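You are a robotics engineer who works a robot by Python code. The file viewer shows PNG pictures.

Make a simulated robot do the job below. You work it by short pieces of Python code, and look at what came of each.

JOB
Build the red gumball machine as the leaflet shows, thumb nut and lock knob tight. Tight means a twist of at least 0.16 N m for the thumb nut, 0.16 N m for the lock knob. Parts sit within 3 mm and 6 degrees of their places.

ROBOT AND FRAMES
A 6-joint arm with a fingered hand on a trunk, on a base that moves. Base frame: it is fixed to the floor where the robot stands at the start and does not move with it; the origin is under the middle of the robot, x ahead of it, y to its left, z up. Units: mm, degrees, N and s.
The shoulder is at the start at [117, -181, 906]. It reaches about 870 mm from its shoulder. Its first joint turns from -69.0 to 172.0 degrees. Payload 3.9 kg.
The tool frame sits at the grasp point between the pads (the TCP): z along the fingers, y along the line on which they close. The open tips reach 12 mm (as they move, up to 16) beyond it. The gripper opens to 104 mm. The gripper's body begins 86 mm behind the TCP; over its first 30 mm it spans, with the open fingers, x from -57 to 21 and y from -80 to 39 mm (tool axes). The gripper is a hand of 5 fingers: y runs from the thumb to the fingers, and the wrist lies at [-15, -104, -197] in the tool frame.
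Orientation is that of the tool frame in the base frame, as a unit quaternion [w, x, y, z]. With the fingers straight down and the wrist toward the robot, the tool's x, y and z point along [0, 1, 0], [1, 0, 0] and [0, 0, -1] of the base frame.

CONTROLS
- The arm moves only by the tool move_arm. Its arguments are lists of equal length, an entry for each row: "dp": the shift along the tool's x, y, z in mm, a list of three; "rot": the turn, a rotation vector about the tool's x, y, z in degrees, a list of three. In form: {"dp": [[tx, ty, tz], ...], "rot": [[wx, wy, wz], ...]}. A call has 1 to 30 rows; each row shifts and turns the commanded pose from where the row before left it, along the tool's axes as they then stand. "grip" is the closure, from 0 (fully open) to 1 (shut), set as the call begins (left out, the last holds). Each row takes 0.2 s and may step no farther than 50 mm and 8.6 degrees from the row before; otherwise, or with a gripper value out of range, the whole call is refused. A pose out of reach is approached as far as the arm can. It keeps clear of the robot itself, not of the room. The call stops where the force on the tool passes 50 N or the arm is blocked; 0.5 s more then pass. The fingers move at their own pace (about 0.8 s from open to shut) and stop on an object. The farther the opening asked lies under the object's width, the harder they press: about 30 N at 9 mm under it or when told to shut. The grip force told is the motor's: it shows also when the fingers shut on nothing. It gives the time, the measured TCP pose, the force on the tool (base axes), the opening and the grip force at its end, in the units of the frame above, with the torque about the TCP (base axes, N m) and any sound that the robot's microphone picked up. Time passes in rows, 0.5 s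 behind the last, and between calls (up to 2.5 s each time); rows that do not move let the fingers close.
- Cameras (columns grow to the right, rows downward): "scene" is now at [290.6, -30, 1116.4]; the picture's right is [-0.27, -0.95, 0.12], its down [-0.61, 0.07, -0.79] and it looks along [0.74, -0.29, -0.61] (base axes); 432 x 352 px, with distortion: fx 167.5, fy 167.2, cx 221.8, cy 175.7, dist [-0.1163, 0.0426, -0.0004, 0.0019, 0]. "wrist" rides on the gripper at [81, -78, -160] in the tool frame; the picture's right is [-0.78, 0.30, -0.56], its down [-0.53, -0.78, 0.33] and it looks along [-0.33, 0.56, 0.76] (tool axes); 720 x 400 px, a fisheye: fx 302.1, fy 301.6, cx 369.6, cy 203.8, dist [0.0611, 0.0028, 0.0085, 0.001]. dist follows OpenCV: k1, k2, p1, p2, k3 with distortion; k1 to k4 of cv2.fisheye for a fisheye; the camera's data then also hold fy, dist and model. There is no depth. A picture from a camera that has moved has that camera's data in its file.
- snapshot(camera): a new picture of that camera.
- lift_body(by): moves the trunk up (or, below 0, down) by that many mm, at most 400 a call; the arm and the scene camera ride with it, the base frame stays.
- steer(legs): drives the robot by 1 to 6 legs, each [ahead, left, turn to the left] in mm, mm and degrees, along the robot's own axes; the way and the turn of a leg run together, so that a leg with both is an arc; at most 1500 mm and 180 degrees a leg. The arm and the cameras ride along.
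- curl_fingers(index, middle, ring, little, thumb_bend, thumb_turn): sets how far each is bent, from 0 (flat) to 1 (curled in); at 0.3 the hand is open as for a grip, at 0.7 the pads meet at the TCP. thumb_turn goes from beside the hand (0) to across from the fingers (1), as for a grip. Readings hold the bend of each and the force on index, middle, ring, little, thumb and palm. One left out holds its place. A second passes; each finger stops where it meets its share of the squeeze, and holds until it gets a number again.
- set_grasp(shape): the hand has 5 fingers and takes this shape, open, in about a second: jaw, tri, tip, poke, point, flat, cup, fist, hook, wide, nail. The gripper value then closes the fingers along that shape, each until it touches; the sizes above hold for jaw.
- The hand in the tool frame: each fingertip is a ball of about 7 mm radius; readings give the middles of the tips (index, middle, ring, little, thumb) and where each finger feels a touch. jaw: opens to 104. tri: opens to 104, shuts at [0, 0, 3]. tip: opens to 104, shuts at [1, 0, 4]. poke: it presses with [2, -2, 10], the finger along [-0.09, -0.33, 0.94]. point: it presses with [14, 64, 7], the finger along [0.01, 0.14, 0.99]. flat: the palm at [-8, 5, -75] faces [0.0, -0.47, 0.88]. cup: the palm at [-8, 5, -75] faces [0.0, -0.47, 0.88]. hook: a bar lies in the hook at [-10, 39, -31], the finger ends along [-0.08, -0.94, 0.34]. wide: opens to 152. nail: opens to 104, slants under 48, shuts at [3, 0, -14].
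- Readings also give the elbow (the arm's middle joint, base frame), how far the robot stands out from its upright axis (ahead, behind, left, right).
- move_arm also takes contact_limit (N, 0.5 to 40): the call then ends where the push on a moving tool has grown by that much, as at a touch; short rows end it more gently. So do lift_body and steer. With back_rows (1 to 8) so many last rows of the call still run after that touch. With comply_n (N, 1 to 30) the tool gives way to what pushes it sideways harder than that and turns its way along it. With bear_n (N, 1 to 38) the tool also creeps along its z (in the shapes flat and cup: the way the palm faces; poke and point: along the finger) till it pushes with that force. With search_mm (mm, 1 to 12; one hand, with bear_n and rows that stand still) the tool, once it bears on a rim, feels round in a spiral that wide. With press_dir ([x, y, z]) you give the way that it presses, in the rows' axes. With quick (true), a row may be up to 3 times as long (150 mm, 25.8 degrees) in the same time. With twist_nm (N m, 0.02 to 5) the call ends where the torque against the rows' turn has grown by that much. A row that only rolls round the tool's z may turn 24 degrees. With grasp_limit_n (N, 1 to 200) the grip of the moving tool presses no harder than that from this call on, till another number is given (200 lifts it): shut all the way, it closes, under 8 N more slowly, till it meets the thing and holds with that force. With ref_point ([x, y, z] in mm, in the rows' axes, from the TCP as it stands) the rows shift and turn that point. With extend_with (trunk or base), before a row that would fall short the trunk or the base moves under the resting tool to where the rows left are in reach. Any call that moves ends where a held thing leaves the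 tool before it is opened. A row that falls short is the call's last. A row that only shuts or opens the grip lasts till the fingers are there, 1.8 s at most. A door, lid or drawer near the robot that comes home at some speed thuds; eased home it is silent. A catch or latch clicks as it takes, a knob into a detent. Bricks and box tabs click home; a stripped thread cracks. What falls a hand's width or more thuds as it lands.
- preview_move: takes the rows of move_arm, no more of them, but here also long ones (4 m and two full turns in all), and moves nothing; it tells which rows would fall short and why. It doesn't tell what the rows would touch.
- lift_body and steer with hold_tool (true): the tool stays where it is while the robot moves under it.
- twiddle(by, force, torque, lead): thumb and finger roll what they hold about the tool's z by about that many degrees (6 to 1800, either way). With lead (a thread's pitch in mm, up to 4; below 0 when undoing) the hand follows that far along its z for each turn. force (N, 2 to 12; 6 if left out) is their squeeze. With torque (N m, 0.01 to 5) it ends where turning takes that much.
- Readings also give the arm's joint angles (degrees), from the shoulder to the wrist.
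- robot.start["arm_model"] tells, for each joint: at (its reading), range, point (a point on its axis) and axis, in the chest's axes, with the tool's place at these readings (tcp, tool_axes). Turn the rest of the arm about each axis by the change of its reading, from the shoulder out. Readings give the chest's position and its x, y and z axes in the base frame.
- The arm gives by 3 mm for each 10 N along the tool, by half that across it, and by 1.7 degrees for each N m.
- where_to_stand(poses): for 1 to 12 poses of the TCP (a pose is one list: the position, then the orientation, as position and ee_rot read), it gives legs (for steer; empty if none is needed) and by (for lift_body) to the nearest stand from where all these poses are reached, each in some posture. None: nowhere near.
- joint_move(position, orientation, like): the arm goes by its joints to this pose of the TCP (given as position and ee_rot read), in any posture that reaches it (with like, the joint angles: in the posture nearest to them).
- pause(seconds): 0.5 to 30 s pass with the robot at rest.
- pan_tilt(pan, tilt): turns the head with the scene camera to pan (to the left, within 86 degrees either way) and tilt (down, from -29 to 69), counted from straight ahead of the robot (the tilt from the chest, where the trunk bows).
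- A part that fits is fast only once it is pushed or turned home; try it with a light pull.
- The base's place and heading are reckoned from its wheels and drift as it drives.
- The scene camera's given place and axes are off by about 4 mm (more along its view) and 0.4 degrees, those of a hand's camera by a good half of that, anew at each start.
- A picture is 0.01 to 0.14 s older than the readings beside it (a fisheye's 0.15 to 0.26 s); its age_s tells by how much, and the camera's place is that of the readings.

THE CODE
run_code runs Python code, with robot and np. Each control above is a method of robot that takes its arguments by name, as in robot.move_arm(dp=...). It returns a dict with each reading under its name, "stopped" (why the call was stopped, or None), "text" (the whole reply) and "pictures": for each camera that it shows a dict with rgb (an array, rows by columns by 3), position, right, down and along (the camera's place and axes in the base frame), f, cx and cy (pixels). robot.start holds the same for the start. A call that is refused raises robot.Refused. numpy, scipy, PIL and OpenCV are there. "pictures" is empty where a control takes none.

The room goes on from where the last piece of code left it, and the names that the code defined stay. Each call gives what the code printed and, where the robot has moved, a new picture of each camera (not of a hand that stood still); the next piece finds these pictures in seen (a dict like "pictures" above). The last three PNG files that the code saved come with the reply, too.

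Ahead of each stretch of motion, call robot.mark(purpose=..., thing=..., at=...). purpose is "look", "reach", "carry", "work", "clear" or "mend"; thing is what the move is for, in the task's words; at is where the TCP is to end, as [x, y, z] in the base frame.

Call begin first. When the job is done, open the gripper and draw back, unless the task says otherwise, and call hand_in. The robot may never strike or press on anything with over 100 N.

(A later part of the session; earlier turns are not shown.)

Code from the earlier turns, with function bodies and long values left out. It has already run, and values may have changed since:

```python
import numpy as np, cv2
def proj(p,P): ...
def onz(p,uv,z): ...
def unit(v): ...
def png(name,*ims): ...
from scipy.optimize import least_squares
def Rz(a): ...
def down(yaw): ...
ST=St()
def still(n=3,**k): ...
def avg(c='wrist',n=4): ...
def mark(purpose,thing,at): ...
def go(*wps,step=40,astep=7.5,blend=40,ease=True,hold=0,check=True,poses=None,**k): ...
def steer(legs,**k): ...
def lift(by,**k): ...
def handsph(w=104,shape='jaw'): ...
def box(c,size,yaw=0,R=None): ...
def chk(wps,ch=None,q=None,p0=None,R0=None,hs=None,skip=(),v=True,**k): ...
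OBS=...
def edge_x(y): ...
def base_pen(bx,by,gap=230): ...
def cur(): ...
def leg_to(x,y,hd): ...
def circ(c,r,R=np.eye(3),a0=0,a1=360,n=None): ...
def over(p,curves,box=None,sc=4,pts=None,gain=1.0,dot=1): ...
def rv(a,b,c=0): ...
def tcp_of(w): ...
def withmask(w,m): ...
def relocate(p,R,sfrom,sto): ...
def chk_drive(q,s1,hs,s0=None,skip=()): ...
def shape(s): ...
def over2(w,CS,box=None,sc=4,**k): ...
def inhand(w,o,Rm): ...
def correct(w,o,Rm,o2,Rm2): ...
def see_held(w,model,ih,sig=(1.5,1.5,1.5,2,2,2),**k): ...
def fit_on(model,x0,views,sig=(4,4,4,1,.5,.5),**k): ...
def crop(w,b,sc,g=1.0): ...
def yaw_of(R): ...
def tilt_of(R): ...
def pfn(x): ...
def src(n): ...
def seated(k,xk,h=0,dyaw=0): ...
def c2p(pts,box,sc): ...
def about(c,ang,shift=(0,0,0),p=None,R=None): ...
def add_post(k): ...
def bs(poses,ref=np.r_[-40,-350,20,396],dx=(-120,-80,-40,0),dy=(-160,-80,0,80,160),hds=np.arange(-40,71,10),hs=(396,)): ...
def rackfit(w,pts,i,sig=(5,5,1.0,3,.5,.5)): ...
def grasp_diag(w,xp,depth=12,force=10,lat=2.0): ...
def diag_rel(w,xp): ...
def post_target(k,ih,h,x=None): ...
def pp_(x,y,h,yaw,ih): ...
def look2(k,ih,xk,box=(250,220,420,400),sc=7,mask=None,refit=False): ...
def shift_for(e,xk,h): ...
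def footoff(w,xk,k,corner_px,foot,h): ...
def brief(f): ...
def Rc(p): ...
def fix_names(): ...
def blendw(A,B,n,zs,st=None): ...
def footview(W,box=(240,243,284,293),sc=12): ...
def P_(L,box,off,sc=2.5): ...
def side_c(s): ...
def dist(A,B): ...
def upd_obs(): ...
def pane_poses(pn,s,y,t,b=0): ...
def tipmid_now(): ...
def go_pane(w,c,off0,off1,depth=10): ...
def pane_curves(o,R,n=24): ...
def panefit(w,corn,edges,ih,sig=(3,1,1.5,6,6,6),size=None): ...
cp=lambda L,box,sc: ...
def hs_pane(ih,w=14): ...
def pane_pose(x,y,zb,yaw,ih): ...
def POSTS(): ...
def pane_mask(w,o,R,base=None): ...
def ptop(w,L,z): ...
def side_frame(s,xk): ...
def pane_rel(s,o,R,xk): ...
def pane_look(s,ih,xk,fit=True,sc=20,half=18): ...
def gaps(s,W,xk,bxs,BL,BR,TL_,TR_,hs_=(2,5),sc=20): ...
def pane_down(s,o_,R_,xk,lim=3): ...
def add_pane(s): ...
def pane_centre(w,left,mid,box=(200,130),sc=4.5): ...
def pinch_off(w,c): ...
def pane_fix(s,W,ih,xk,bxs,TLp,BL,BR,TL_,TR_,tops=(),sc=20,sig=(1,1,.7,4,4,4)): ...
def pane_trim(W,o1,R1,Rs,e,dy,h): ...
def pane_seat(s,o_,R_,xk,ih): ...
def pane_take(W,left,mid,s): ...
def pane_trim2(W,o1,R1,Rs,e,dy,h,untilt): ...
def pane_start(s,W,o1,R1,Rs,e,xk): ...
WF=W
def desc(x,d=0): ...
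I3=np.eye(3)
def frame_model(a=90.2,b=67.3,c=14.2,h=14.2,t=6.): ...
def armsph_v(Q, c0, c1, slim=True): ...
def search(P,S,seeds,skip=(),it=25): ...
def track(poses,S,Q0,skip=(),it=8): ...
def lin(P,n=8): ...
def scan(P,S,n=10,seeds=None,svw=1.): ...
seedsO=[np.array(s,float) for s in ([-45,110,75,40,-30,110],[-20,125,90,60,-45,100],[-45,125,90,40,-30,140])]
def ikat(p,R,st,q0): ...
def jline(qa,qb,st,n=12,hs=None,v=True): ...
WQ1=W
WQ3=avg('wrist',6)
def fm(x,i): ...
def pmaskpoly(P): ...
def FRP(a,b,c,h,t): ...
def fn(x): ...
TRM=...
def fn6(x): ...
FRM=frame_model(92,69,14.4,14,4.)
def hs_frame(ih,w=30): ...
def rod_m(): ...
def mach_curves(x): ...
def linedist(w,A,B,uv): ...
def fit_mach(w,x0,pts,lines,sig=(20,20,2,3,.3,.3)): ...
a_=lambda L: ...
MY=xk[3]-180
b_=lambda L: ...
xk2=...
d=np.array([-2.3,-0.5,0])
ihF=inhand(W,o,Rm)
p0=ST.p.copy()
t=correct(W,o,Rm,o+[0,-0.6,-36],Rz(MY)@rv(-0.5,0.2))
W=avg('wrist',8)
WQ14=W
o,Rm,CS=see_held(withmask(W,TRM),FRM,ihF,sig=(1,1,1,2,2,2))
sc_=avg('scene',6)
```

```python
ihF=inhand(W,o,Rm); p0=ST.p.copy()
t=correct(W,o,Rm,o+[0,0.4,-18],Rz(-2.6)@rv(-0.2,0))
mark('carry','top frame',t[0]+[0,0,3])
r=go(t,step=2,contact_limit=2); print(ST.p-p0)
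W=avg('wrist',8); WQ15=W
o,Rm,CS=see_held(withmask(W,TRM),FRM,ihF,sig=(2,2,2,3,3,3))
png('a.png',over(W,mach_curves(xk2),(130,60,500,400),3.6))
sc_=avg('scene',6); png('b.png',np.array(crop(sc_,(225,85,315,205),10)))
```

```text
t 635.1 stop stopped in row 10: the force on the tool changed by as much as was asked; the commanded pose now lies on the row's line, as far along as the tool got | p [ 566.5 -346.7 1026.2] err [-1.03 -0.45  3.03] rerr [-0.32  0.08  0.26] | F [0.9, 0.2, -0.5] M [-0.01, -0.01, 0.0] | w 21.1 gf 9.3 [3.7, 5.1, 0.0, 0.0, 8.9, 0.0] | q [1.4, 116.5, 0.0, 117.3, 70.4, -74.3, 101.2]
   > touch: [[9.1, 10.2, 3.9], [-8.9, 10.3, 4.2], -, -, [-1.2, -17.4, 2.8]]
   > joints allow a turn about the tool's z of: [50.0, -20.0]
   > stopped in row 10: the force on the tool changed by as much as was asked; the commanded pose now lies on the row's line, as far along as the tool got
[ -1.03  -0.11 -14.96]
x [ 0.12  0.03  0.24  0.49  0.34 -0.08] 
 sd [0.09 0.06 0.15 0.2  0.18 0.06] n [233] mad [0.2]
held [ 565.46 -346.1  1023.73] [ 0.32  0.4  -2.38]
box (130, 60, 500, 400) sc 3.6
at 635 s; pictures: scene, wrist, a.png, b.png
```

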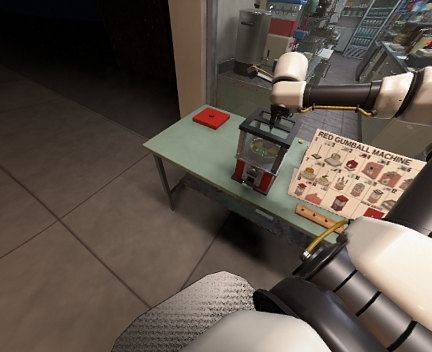

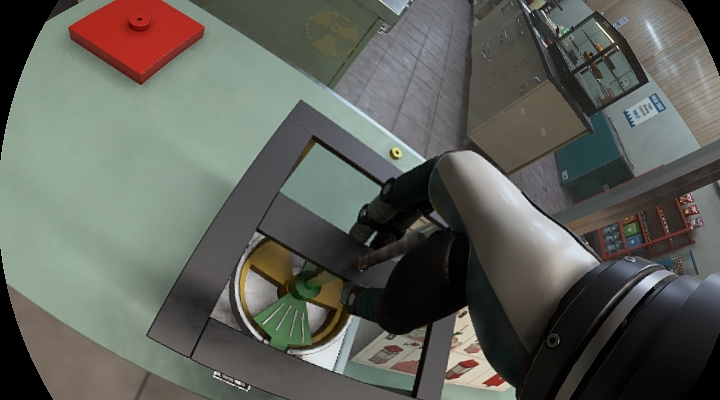

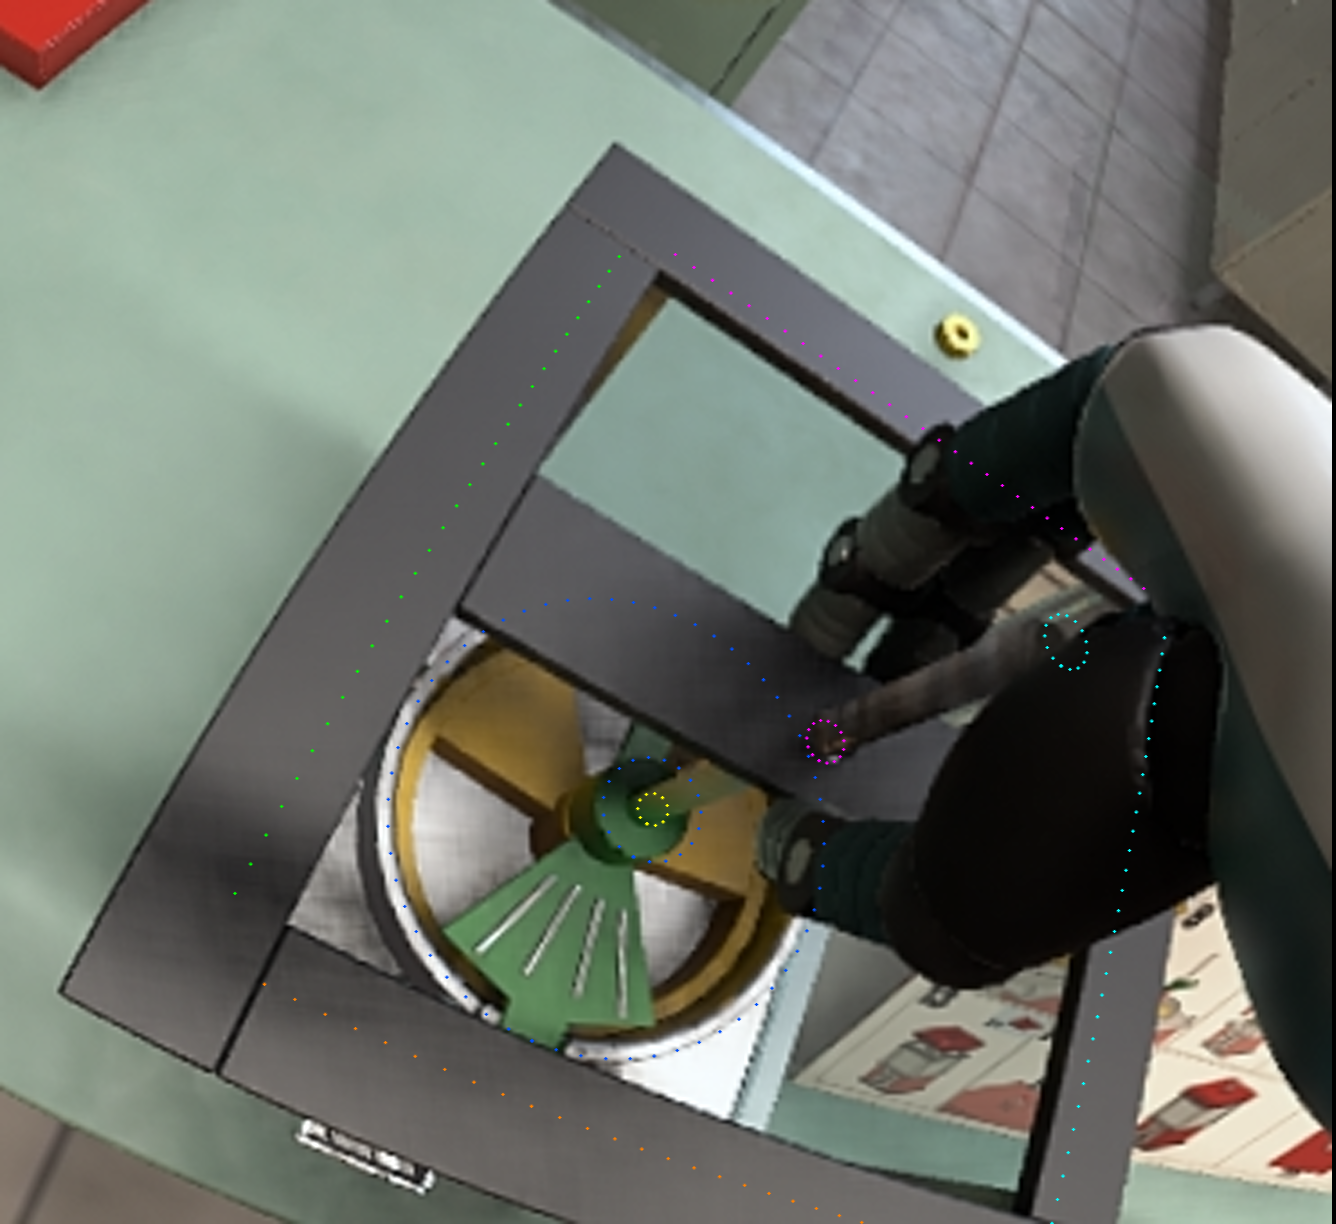

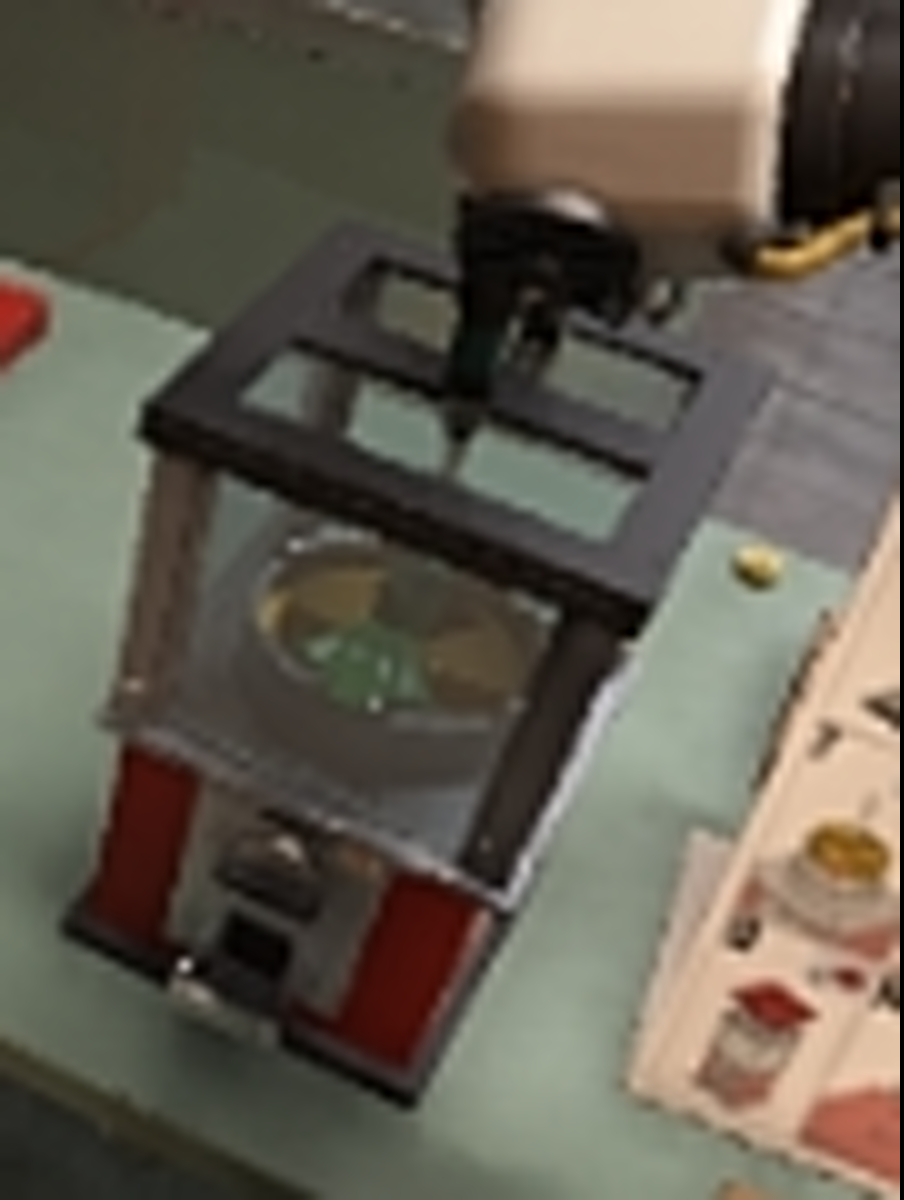

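```python
def stretch(im,lo=1,hi=99):
    im=np.array(im).astype(float); a,b=np.percentile(im,lo),np.percentile(im,hi); return np.clip((im-a)/(b-a)*255,0,255).astype(np.uint8)
Wn=avg('wrist',20)
g=lambda im:(255*(np.clip(np.array(im)/150.,0,1))**.8).astype(np.uint8)
png('a.png',g(crop(Wn,(345,225,435,280),15))); png('b.png',g(crop(WQ14,(345,225,435,280),15))); png('c.png',np.array(crop(WF,(370,90,445,175),13)))
```

```text
at 635 s; pictures: a.png, b.png, c.png
```

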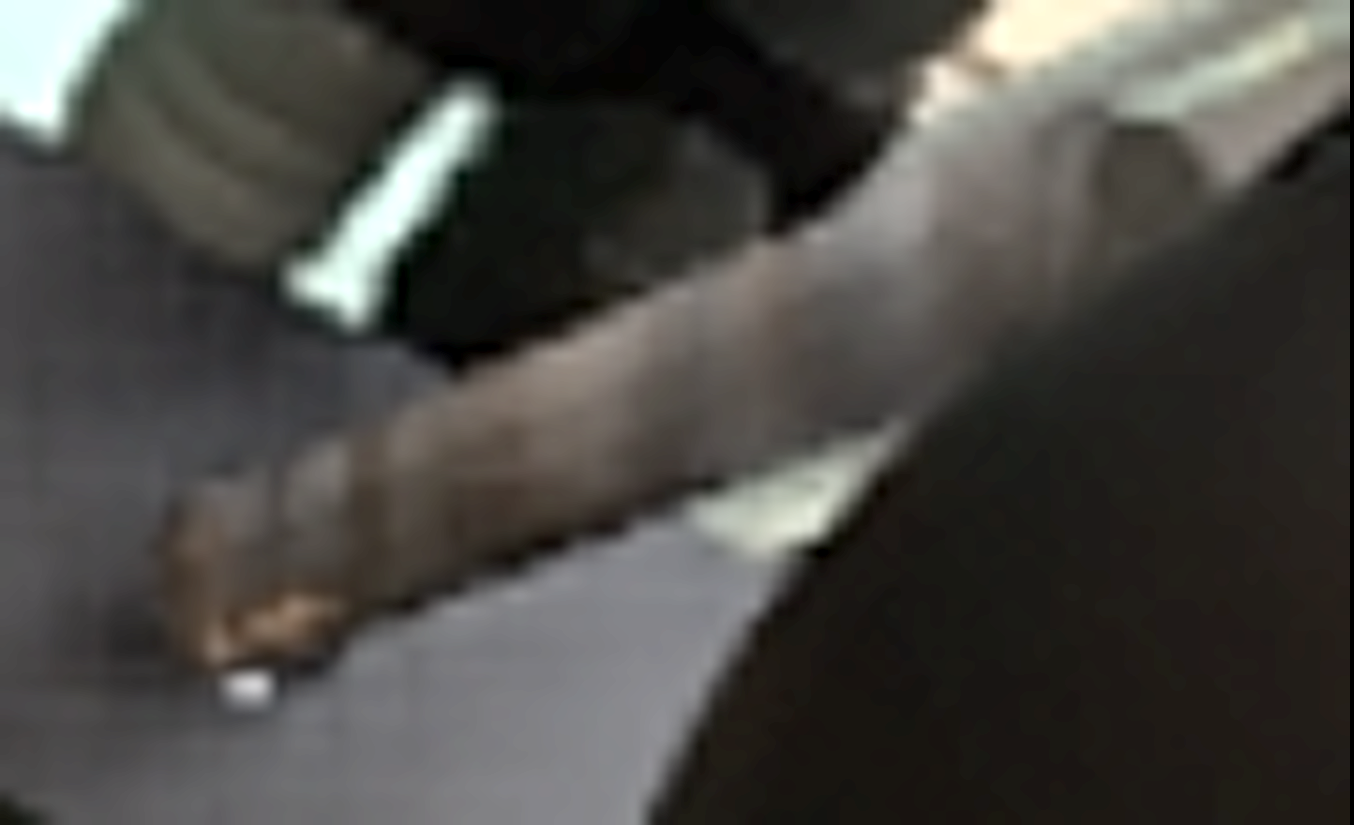

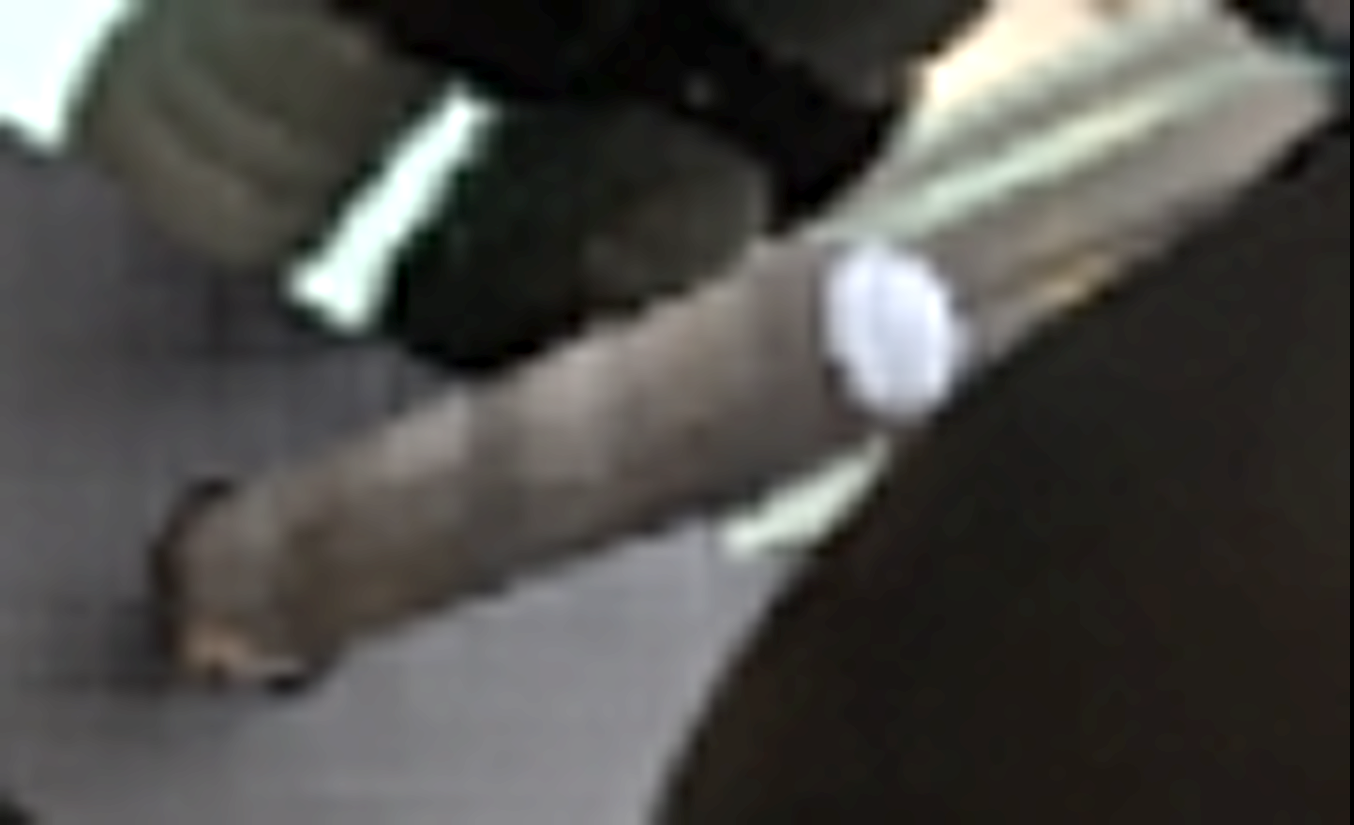

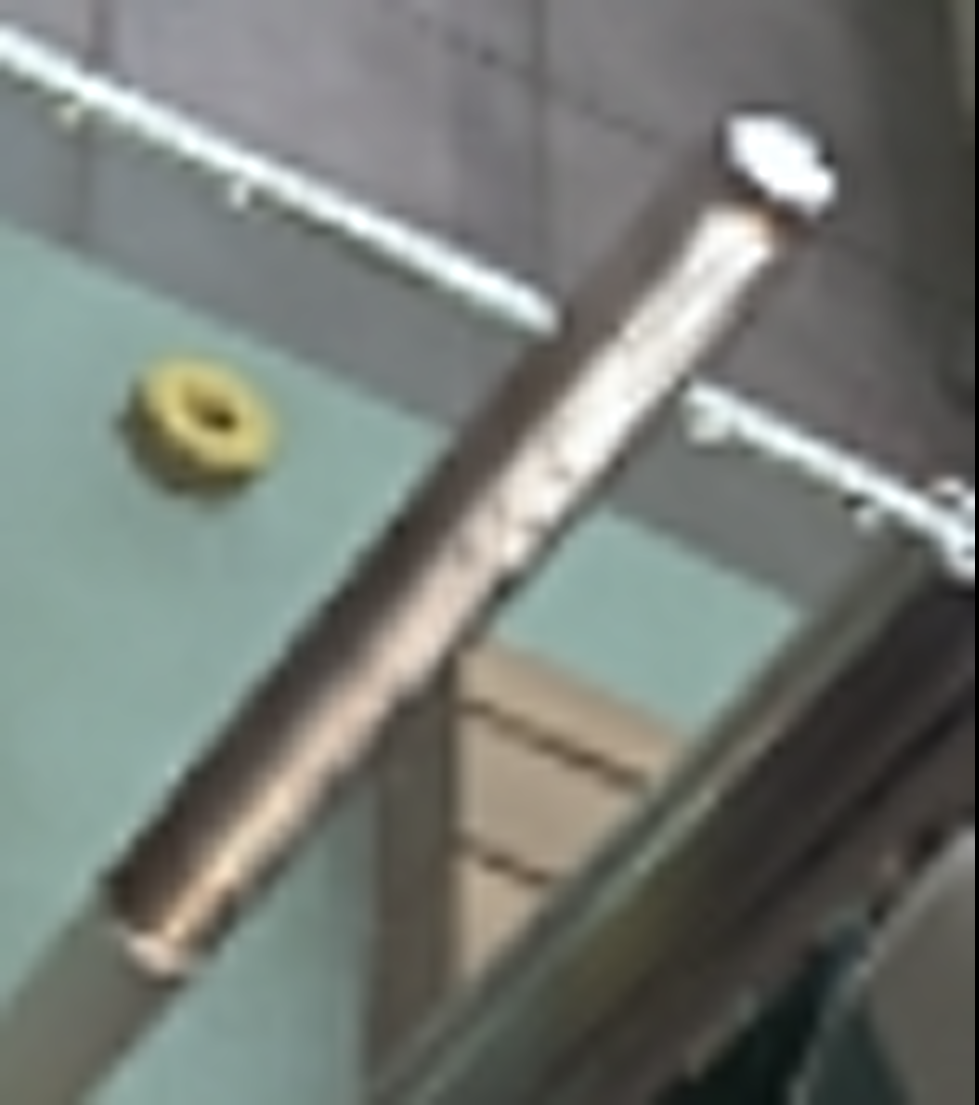

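```python
MC=np.array([565.3,-347.]); MY=-2.5; upd_obs(); [add_pane(s) for s in 'KLRF']
OBS['frame']=box([*MC,1017],[184,184,14],MY)
print(onz(WQ15,cp([(958,332)],(130,60),3.6),749.), onz(WQ14,cp([(941,343)],(130,60),3.6),749.), onz(WQ3,[(325,295)],749.), onz(WQ1,cp([(676,300)],(0,0),2.5),749.), onz(WQ1,cp([(812,393)],(0,0),2.5),760.))
NC=np.array([976.,-496.])
S=np.array([[x,y,hd,h] for y in np.arange(-650,-399,25) for hd in np.arange(40,81,5) for h in (150,165,180) for x in [edge_x(y)-238,edge_x(y)-260] if base_pen(x,y)<=0.5],float)
for yw in (-25,-15,-5):
    Rk=down(yw); print('nut',yw); scan([(np.r_[NC,751],Rk),(np.r_[NC,900],Rk),(np.r_[NC-[130,0],1110],Rk)],S,seeds=seedsO,n=5)
```

```text
[ 982.26 -486.12  749.  ] [ 982.97 -491.28  749.  ] [ 980.31 -493.62  749.  ] [ 982.55 -496.37  749.  ] [ 966.7  -649.26  760.  ]
nut -25
[ 167. -475.   50.  150.] err 0.0 sv 48 m 19 cl 39 dq 7 [-47. 124.  85.  66. -38. 120.] [ 20. 124. 110.  88. -89.  93.]
[ 164. -525.   55.  150.] err 0.0 sv 46 m 20 cl 40 dq 8 [-46. 123.  84.  69. -40. 121.] [ 19. 124. 109.  88. -91.  96.]
[ 169. -425.   45.  150.] err 0.0 sv 46 m 19 cl 37 dq 7 [-47. 126.  84.  65. -35. 120.] [ 20. 124. 111.  88. -86.  89.]
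[ 161. -575.   60.  150.] err 0.0 sv 46 m 19 cl 40 dq 8 [-47. 122.  81.  73. -42. 121.] [ 18. 125. 107.  89. -93.  99.]
[ 165. -500.   50.  150.] err 0.0 sv 44 m 15 cl 41 dq 7 [-49. 129.  83.  71. -36. 122.] [ 14. 132. 109.  93. -82.  95.]
nut -15
[ 162. -550.   55.  150.] err 0.0 sv 45 m 19 cl 39 dq 7 [-47. 123.  83.  64. -35. 117.] [ 18. 126. 109.  89. -83.  89.]
[ 165. -500.   50.  150.] err 0.0 sv 45 m 19 cl 38 dq 7 [-47. 124.  84.  62. -32. 117.] [ 19. 126. 110.  90. -81.  86.]
[ 159. -600.   60.  150.] err 0.0 sv 44 m 19 cl 38 dq 7 [-47. 123.  81.  68. -36. 117.] [ 16. 127. 107.  89. -85.  92.]
[ 168. -450.   45.  150.] err 0.0 sv 43 m 18 cl 35 dq 7 [-48. 126.  84.  60. -30. 116.] [ 19. 126. 111.  90. -78.  82.]
[ 164. -525.   50.  150.] err 0.0 sv 42 m 14 cl 39 dq 7 [-50. 129.  83.  65. -31. 118.] [ 13. 133. 109.  95. -74.  88.]
nut -5
[ 165. -500.   50.  150.] err 0.0 sv 41 m 21 cl 33 dq 8 [-45. 120.  85.  55. -27. 111.] [ 24. 120. 111.  87. -81.  76.]
[ 161. -575.   55.  150.] err 0.0 sv 41 m 18 cl 38 dq 7 [-48. 124.  82.  61. -28. 113.] [ 16. 128. 108.  91. -75.  82.]
[ 164. -525.   50.  150.] err 0.0 sv 40 m 18 cl 37 dq 7 [-48. 125.  83.  57. -26. 113.] [ 17. 128. 110.  92. -73.  78.]
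[ 168. -450.   45.  150.] err 0.0 sv 40 m 20 cl 31 dq 8 [-46. 122.  84.  53. -24. 110.] [ 24. 121. 111.  88. -78.  72.]
[ 158. -625.   60.  150.] err 0.0 sv 40 m 17 cl 37 dq 7 [-49. 124.  80.  65. -30. 112.] [ 15. 128. 106.  91. -77.  84.]
at 635 s; pictures: none, as the robot has not moved
```

```python
NC=np.array([982.,-492.]); S3=np.array([164,-525,55,152.]); st=cur(); S3h=np.r_[S3[:3],st[3]]
Rk=down(-18); Pn=(np.r_[NC-[120,0],1128],Rk); P2=relocate(*Pn,S3h,st); print(P2[0],yaw_of(P2[1]))
w=[(ST.p+[0,0,75],ST.R),P2]
rr=chk(w,hs=handsph(44,'jaw'),skip=('frame',),blend=8); chk_drive(rr['q'],S3h,handsph(104,'jaw'))
assert rr['err']<1 and rr['m']>5
mark('clear','top frame',w[0][0])
r=still(1,grip=1-44/104)
r=go(*w,step=25,blend=8)
W=avg('wrist',6); WQ16=W
xF,CS=fit_on(FRM,np.array([*MC,1024,MY]),[withmask(W,TRM)],sig=(4,4,3,2,1,1))
png('a.png',over2(W,CS,(150,150,480,400),4))
```

```text
[ 590.6  -404.76 1128.  ] -12.600000000000001
err 0.0 sv 49 margin 21 dq 7 q [ 11. 123. 106.  86. -83.  91.] {'rod': (9, 16), 'glassR': (32, 33), 'glassK': (37, 24), 'glassF': (39, 36)}
drive {'rod': (44, 37), 'frame': (80, 25), 'postD': (84, 25), 'glassK': (85, 25)} basepen 0
t 636.7 stop None | p [ 566.4 -346.5 1026.4] err [-0.1  0.2  0.2] rerr [0. 0. 0.] | F [-0.2, -0.6, -0.4] M [-0.01, -0.02, 0.0] | w 42.8 gf 0.1 [0.0, 0.1, 0.1, 0.1, 0.1, 0.0] | q [1.4, 116.6, 0.0, 117.3, 70.5, -74.2, 101.3]
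   > mean force: [0.24, -0.04, -0.08]
   > joints allow a turn about the tool's z of: [50.0, -20.0]
t 638.6 stop None | p [ 591.3 -405.6 1127.4] err [ 0.7  -0.84 -0.6 ] rerr [ 0.41  0.04 -0.06] | F [-0.7, 0.3, 0.4] M [0.01, 0.02, 0.0] | w 42.8 gf 0.0 [0.0, 0.0, 0.1, 0.0, 0.0, 0.0] | q [11.0, 123.3, 0.0, 106.5, 85.7, -83.2, 91.3]
   > joints allow a turn about the tool's z of: [60.0, -90.0]
x [ 565.25 -347.71 1023.85   -2.57    0.81    0.21] 
 sd [0.09 0.11 0.25 0.07 0.28 0.23] n [380] mad [0.27]
box (150, 150, 480, 400) sc 4
at 639 s; pictures: scene, wrist, a.png
```

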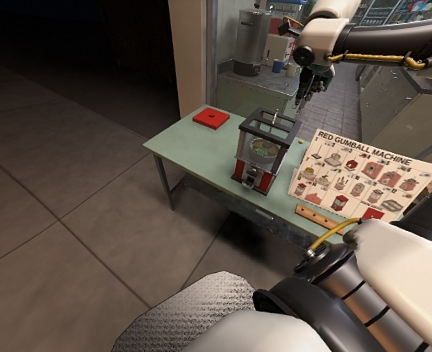

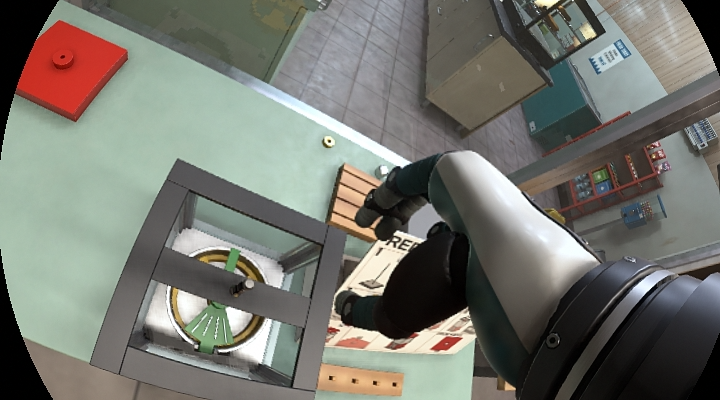

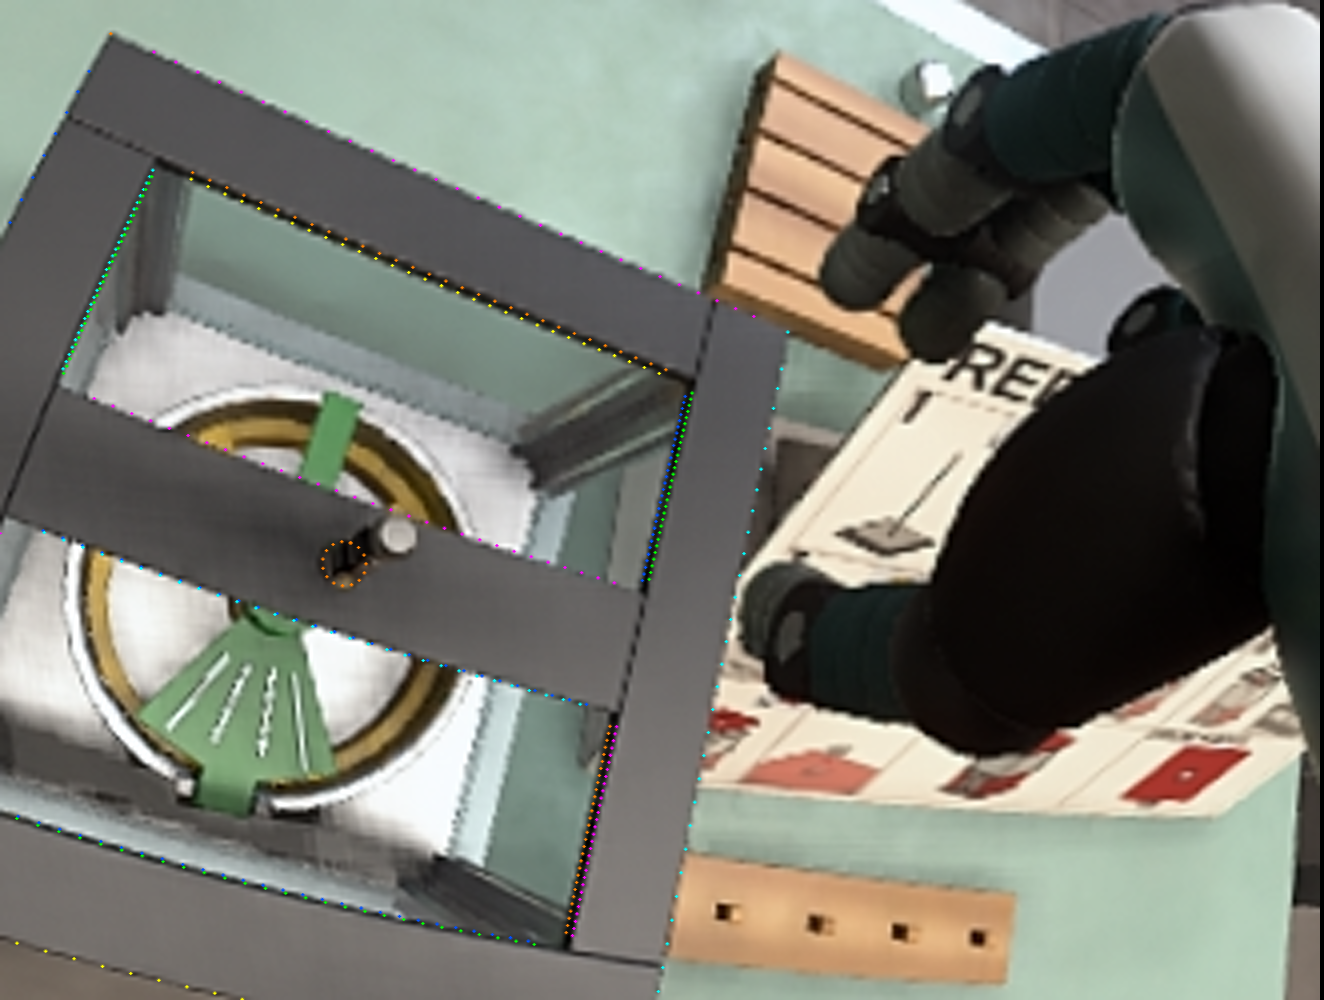

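```python
print(onz(W,cp([(397,536)],(150,150),4),1082.5))
mark('reach','thumb nut',Pn[0]-[0,0,28])
r=steer([leg_to(*S3[:3])])
shape('tip')
r=lift(S3[3]-cur()[3]); print(cur())
WN1=avg('wrist',6); print(proj(WN1,np.r_[NC,749]))
```

```text
[ 564.92 -347.24 1082.5 ]
t 640.9 stop None | p [ 857.7 -494.3 1128.4] err [0. 0. 0.] rerr [0. 0. 0.] | F [0.1, -0.8, -0.3] M [0.05, 0.01, 0.04] | w 42.8 gf 0.1 [0.0, 0.0, 0.1, 0.1, 0.1, 0.1] | q [10.9, 123.4, 0.0, 106.5, 85.7, -83.1, 91.3]
   base [157.4, -528.4, 55.0] chest [164.0, -523.7, 1126.6] out [463.0, 321.0, 291.0, 621.0]
t 642.8 stop None | p [ 858.9 -493.9 1100.6] err [0. 0. 0.] rerr [0. 0. 0.] | F [0.3, -0.3, 0.0] M [-0.02, 0.0, -0.01] | w 98.9 gf 0.1 [0.0, 0.0, 0.0, 0.0, 0.0, 0.0] | q [15.4, 120.8, 0.0, 107.9, 84.0, -86.0, 91.1]
   chest [169.8, -516.2, 1098.7] [[0.5629, 0.8092, -0.1684], [-0.8207, 0.5713, 0.0018], [0.0977, 0.1371, 0.9857]] [-202.0, 255.0]
[ 157.4 -528.4   55.   152. ]
[[258.61 227.29]]
at 643 s; pictures: scene, wrist
```

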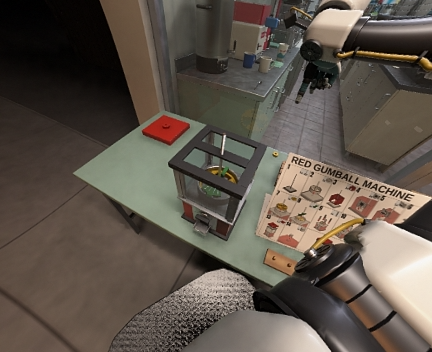

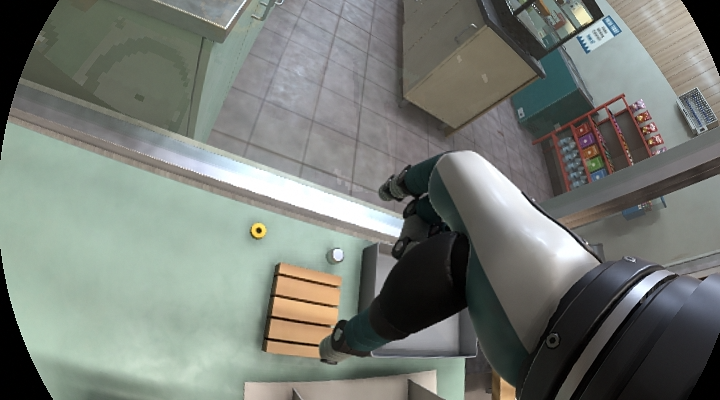

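```python
def blob(w,uv,r=14):
    x0,y0=int(uv[0])-r,int(uv[1])-r; im=w['rgb'][y0:y0+2*r,x0:x0+2*r].astype(float); m=(im[...,0]-im[...,2])>50
    yy,xx=np.nonzero(m); return np.array([x0+xx.mean(),y0+yy.mean()])
u=blob(WN1,(259,231)); NC=onz(WN1,[u],747.)[:2]; print(u,NC)
pg=(np.r_[NC,792],Rk)
w=[(np.r_[NC-[15,0],930],Rk),pg]
rr=chk(w+[(np.r_[NC,750],Rk)],hs=handsph(48,'tip'),skip=('table',))
assert rr['cl']>20 and rr['err']<1
mark('reach','thumb nut',pg[0])
r=go(*w,grip=1-48/104,step=35,hold=2); print(r['fingertips'])
WN2=avg('wrist',8); u=proj(WN2,np.r_[NC,749])[0]; print(u)
bx=(int(u[0])-35,int(u[1])-35,int(u[0])+35,int(u[1])+35); print(bx); png('a.png',np.array(crop(WN2,bx,15)))
```

```text
[258.07 230.22] [ 977.14 -492.4 ]
err 0.0 sv 43 margin 14 dq 8 q [-52. 124.  80.  67. -34. 118.] {'prack': (22, 33), 'leaflet': (39, 45), 'glass': (81, 19), 'frame': (106, 45)}
t 645.6 stop None | p [ 976.1 -492.7  790.9] err [-1.04 -0.3  -1.1 ] rerr [-0.29  0.21  0.18] | F [-0.5, -1.0, 0.6] M [-0.01, 0.0, 0.01] | w 47.7 gf 0.1 [0.0, 0.1, 0.1, 0.1, 0.1, 0.1] | q [-43.2, 121.6, 0.0, 83.9, 68.8, -39.7, 111.7]
   > mean force: [0.32, 0.5, -0.22]
   > joints allow a turn about the tool's z of: [50.0, -40.0]
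[[0.2, 31.0, 3.9], [-9.3, -4.0, -46.8], [-25.3, -7.1, -56.4], [-37.3, -8.1, -61.5], [-0.6, -32.0, 2.5]]
[334.04 268.95]
(299, 233, 369, 303)
at 646 s; pictures: scene, wrist, a.png
```

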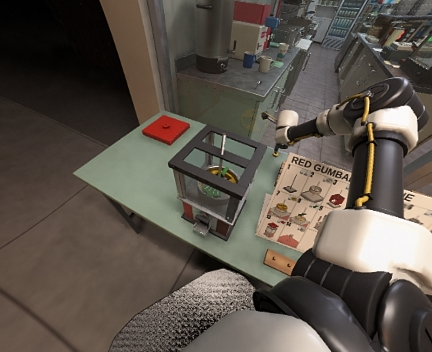

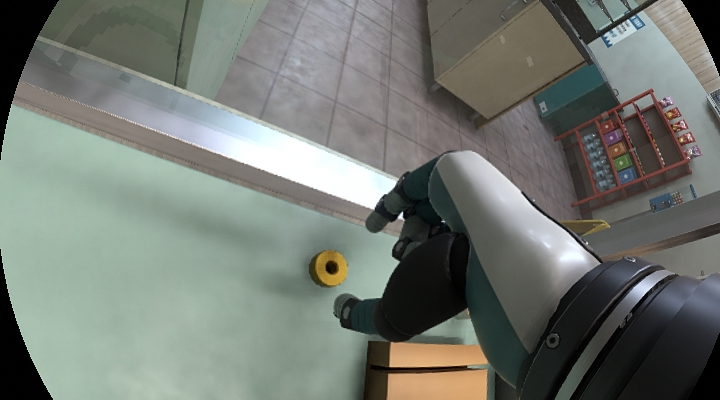

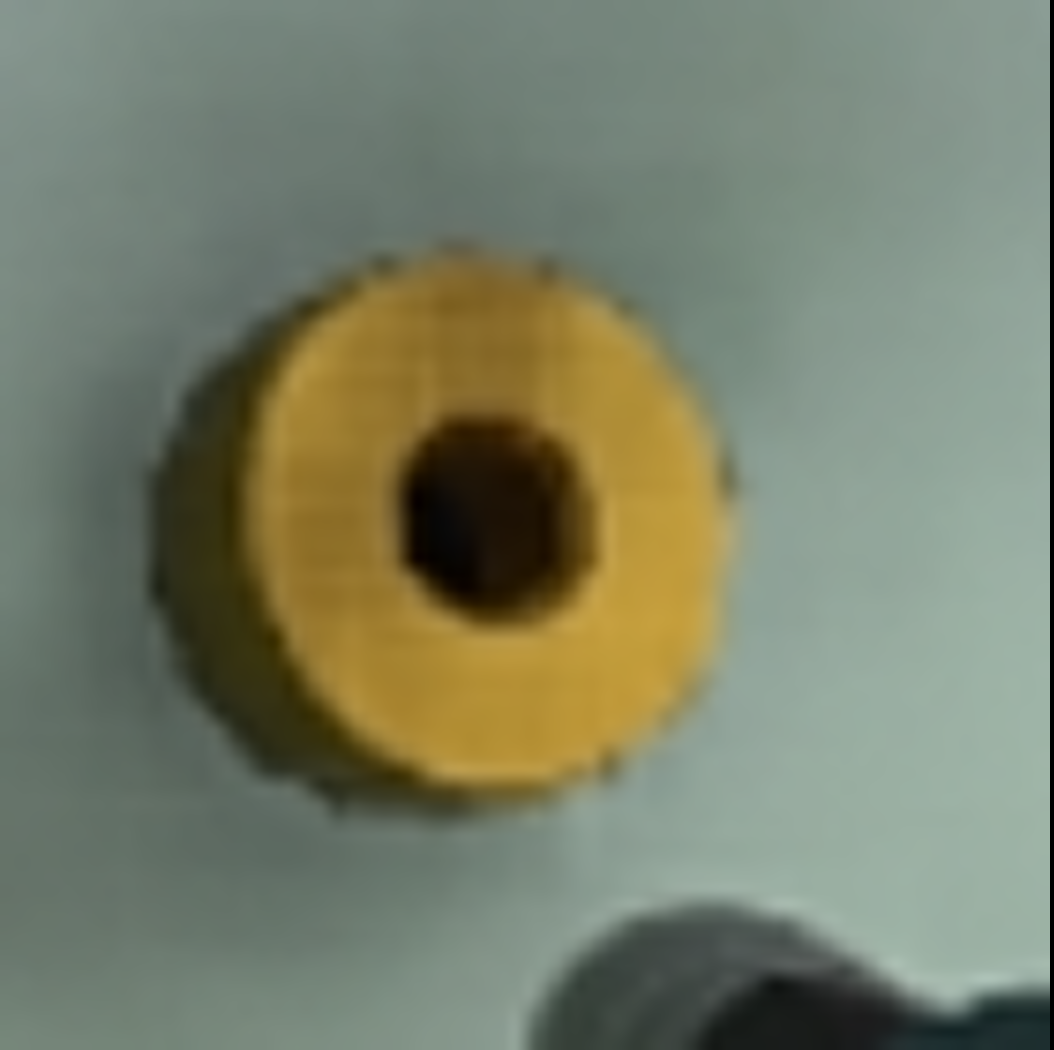

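```python
def circ_res(w,o,R,r,L,z=0):
    U=proj(w,o+circ([0,0,z],r,n=240)@R.T); c=U.mean(0); out=[]
    for uv in L:
        j=np.linalg.norm(U-uv,axis=1).argmin(); t=unit(U[(j+1)%240]-U[j-1]); n=np.array([t[1],-t[0]]); n*=np.sign(n@(U[j]-c)); out.append((uv-U[j])@n)
    return out
f=lambda L:cp(L,bx[:2],15)
Lt=f([(246,480),(270,370),(340,290),(460,252),(580,285),(680,380),(733,520),(715,650),(640,745),(500,790),(380,760),(280,640)]); Lb=f([(150,500),(155,590),(200,700),(280,780),(430,818),(185,400)])
Lh=f([(400,510),(425,440),(490,414),(565,445),(597,525),(570,600),(500,626),(425,585)])
for zt in (739,741):
    s=least_squares(lambda x:circ_res(WN2,np.r_[x[:2],zt+x[2]],I3,x[3],Lt)+circ_res(WN2,np.r_[x[:2],zt],I3,x[3],Lb)+circ_res(WN2,np.r_[x[:2],zt+x[2]],I3,x[4],Lh),np.r_[NC,10,14,5]); print(s.x.round(2),np.abs(s.fun).max())
```

```text
[ 977.7  -489.36   11.77   13.66    5.45] 0.3547645643274337
[ 977.23 -488.43   11.66   13.53    5.4 ] 0.354764631907771
at 646 s; pictures: none, as the robot has not moved
```

```python
NR,NH=13.6,11.8
def nut_m(r=NR,h=NH): return ([circ([0,0,0],r,n=36),circ([0,0,-h],r,n=36),circ([0,0,0],5.4,n=16)],[])
oN=np.array([977.4,-488.9,751.7])
p,R=tcp_of(WN2); tgt=np.r_[oN[:2],753.0]-Rk@[0.0,-0.8,0]; cmd=ST.p+(tgt-p); Rcmd=Rk@R.T@ST.R
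mark('reach','thumb nut',tgt)
r=go((cmd+[0,0,16],Rcmd),(cmd,Rcmd),step=6,blend=4,contact_limit=2.5,hold=2); print(r['fingertips'])
WN3=avg('wrist',8); u=proj(WN3,oN)[0]; bx=(int(u[0])-35,int(u[1])-35,int(u[0])+35,int(u[1])+35)
png('a.png',over(WN3,[oN+c for c in nut_m()[0]],bx,15))
```

```text
t 647.8 stop None | p [ 976.4 -487.8  751.7] err [-2.08  1.11 -2.86] rerr [-0.42  0.31  0.25] | F [0.6, -0.2, -0.7] M [0.0, -0.03, 0.02] | w 47.7 gf 0.1 [0.0, 0.0, 0.1, 0.0, 0.0, 0.0] | q [-51.9, 124.8, 0.0, 80.5, 67.9, -34.0, 118.0]
   > mean force: [0.2, 0.19, -0.01]
   > joints allow a turn about the tool's z of: [40.0, -40.0]
[[0.2, 31.0, 3.9], [-9.3, -4.0, -46.8], [-25.3, -7.1, -56.4], [-37.3, -8.1, -61.5], [-0.6, -32.0, 2.5]]
box (327, 224, 397, 294) sc 15
at 648 s; pictures: scene, wrist, a.png
```

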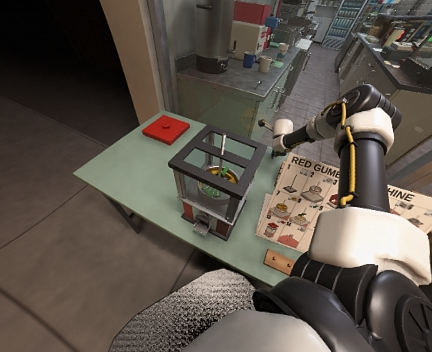

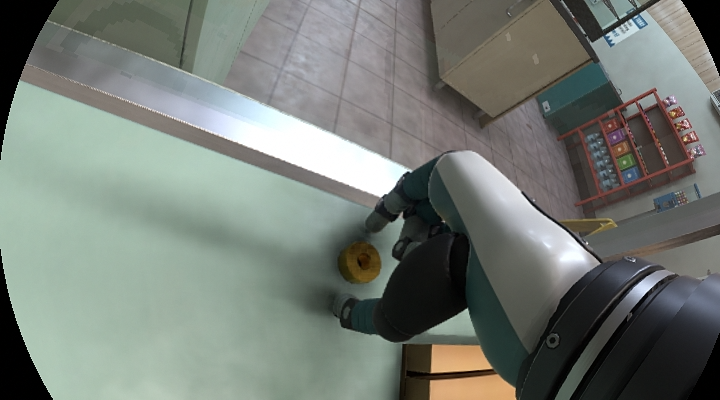

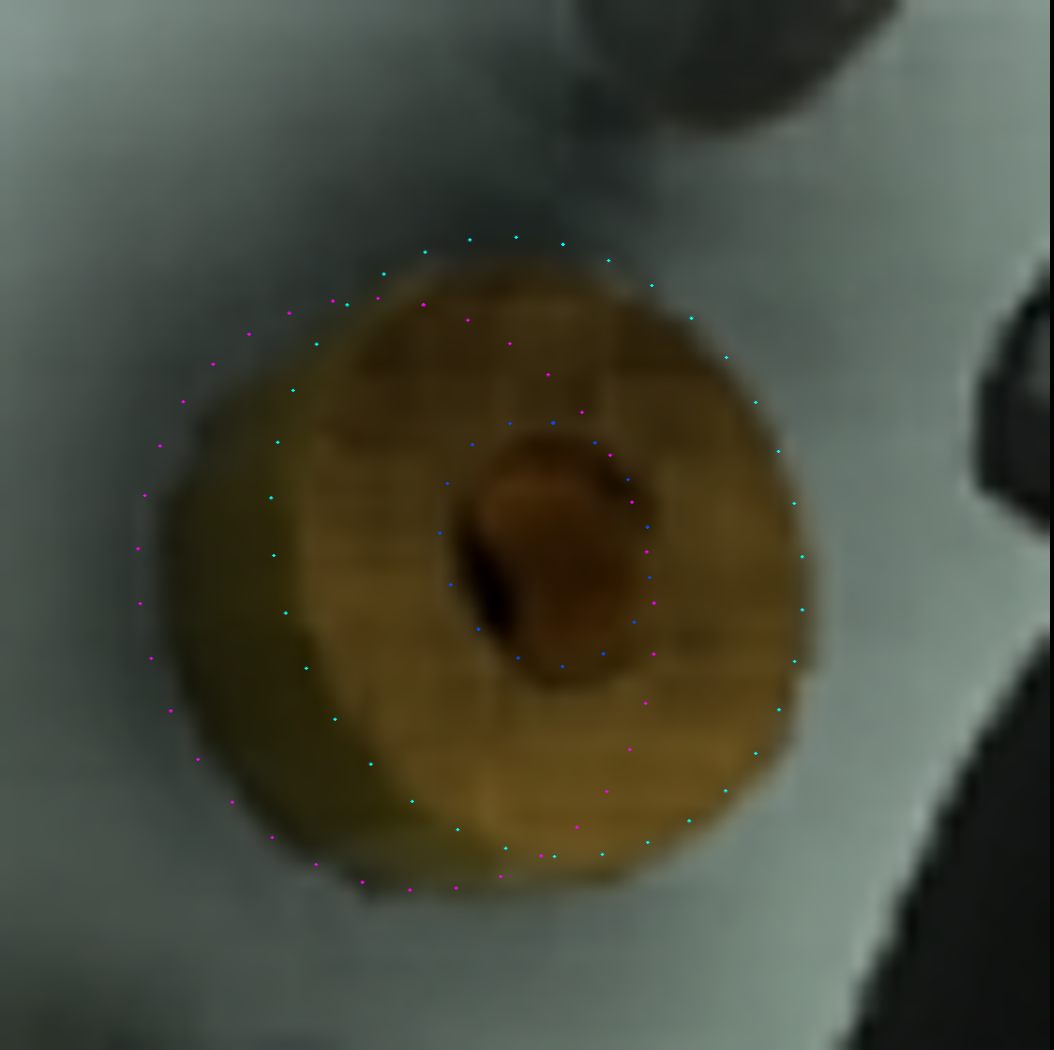

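```python
f=lambda L:cp(L,bx[:2],15)
Lt=f([(297,520),(305,630),(360,760),(480,860),(600,882),(720,825),(795,720),(815,590),(780,440),(690,325),(520,258),(390,295)]); Lb=f([(158,560),(180,700),(250,820),(360,893),(205,420)])
s=least_squares(lambda x:circ_res(WN3,x,I3,NR,Lt)+circ_res(WN3,x,I3,NR,Lb,-NH),oN); print(s.x,np.abs(s.fun).max(),inhand(WN3,s.x,I3)[0])
o2=onz(WN3,f([(557,561)]),751.7); print(o2,inhand(WN3,o2,I3)[0]); print(tilt_of(tcp_of(WN3)[1]))
```

```text
[ 976.8  -490.25  751.  ] 0.5396884835584536 [-1.15 -0.24  1.79]
[ 976.69 -489.49  751.7 ] [-0.46 -0.58  1.09]
-0.0769951054045921
at 648 s; pictures: none, as the robot has not moved
```

```python
mark('reach','thumb nut',ST.p)
r=still(4,grip=1,grasp_limit_n=7); print(r['fingertips'],r.get('touch'))
WN4=avg('wrist',8); png('a.png',over(WN4,[o2+c for c in nut_m()[0]],bx,15))
```

```text
t 650.2 stop None | p [ 976.4 -487.7  751.7] err [-2.08  1.21 -2.86] rerr [-0.42  0.31  0.25] | F [-0.1, -0.1, 0.3] M [0.01, 0.01, 0.0] | w 20.9 gf 7.2 [6.8, 0.0, 0.0, 0.0, 6.9, 0.0] | q [-51.9, 124.8, 0.0, 80.5, 67.9, -34.0, 118.0]
   > mean force: [0.2, -0.01, 0.01]
   > touch: [[1.6, 9.1, 4.0], -, -, -, [0.8, -16.0, 2.6]]
   > joints allow a turn about the tool's z of: [40.0, -40.0]
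[[1.4, 13.5, 4.8], [-8.6, -3.3, -57.1], [-25.3, -7.1, -63.9], [-36.8, -7.3, -68.4], [-0.7, -21.8, 2.4]] [[1.6, 9.1, 4.0], None, None, None, [0.8, -16.0, 2.6]]
box (327, 224, 397, 294) sc 15
at 650 s; pictures: scene, wrist, a.png
```

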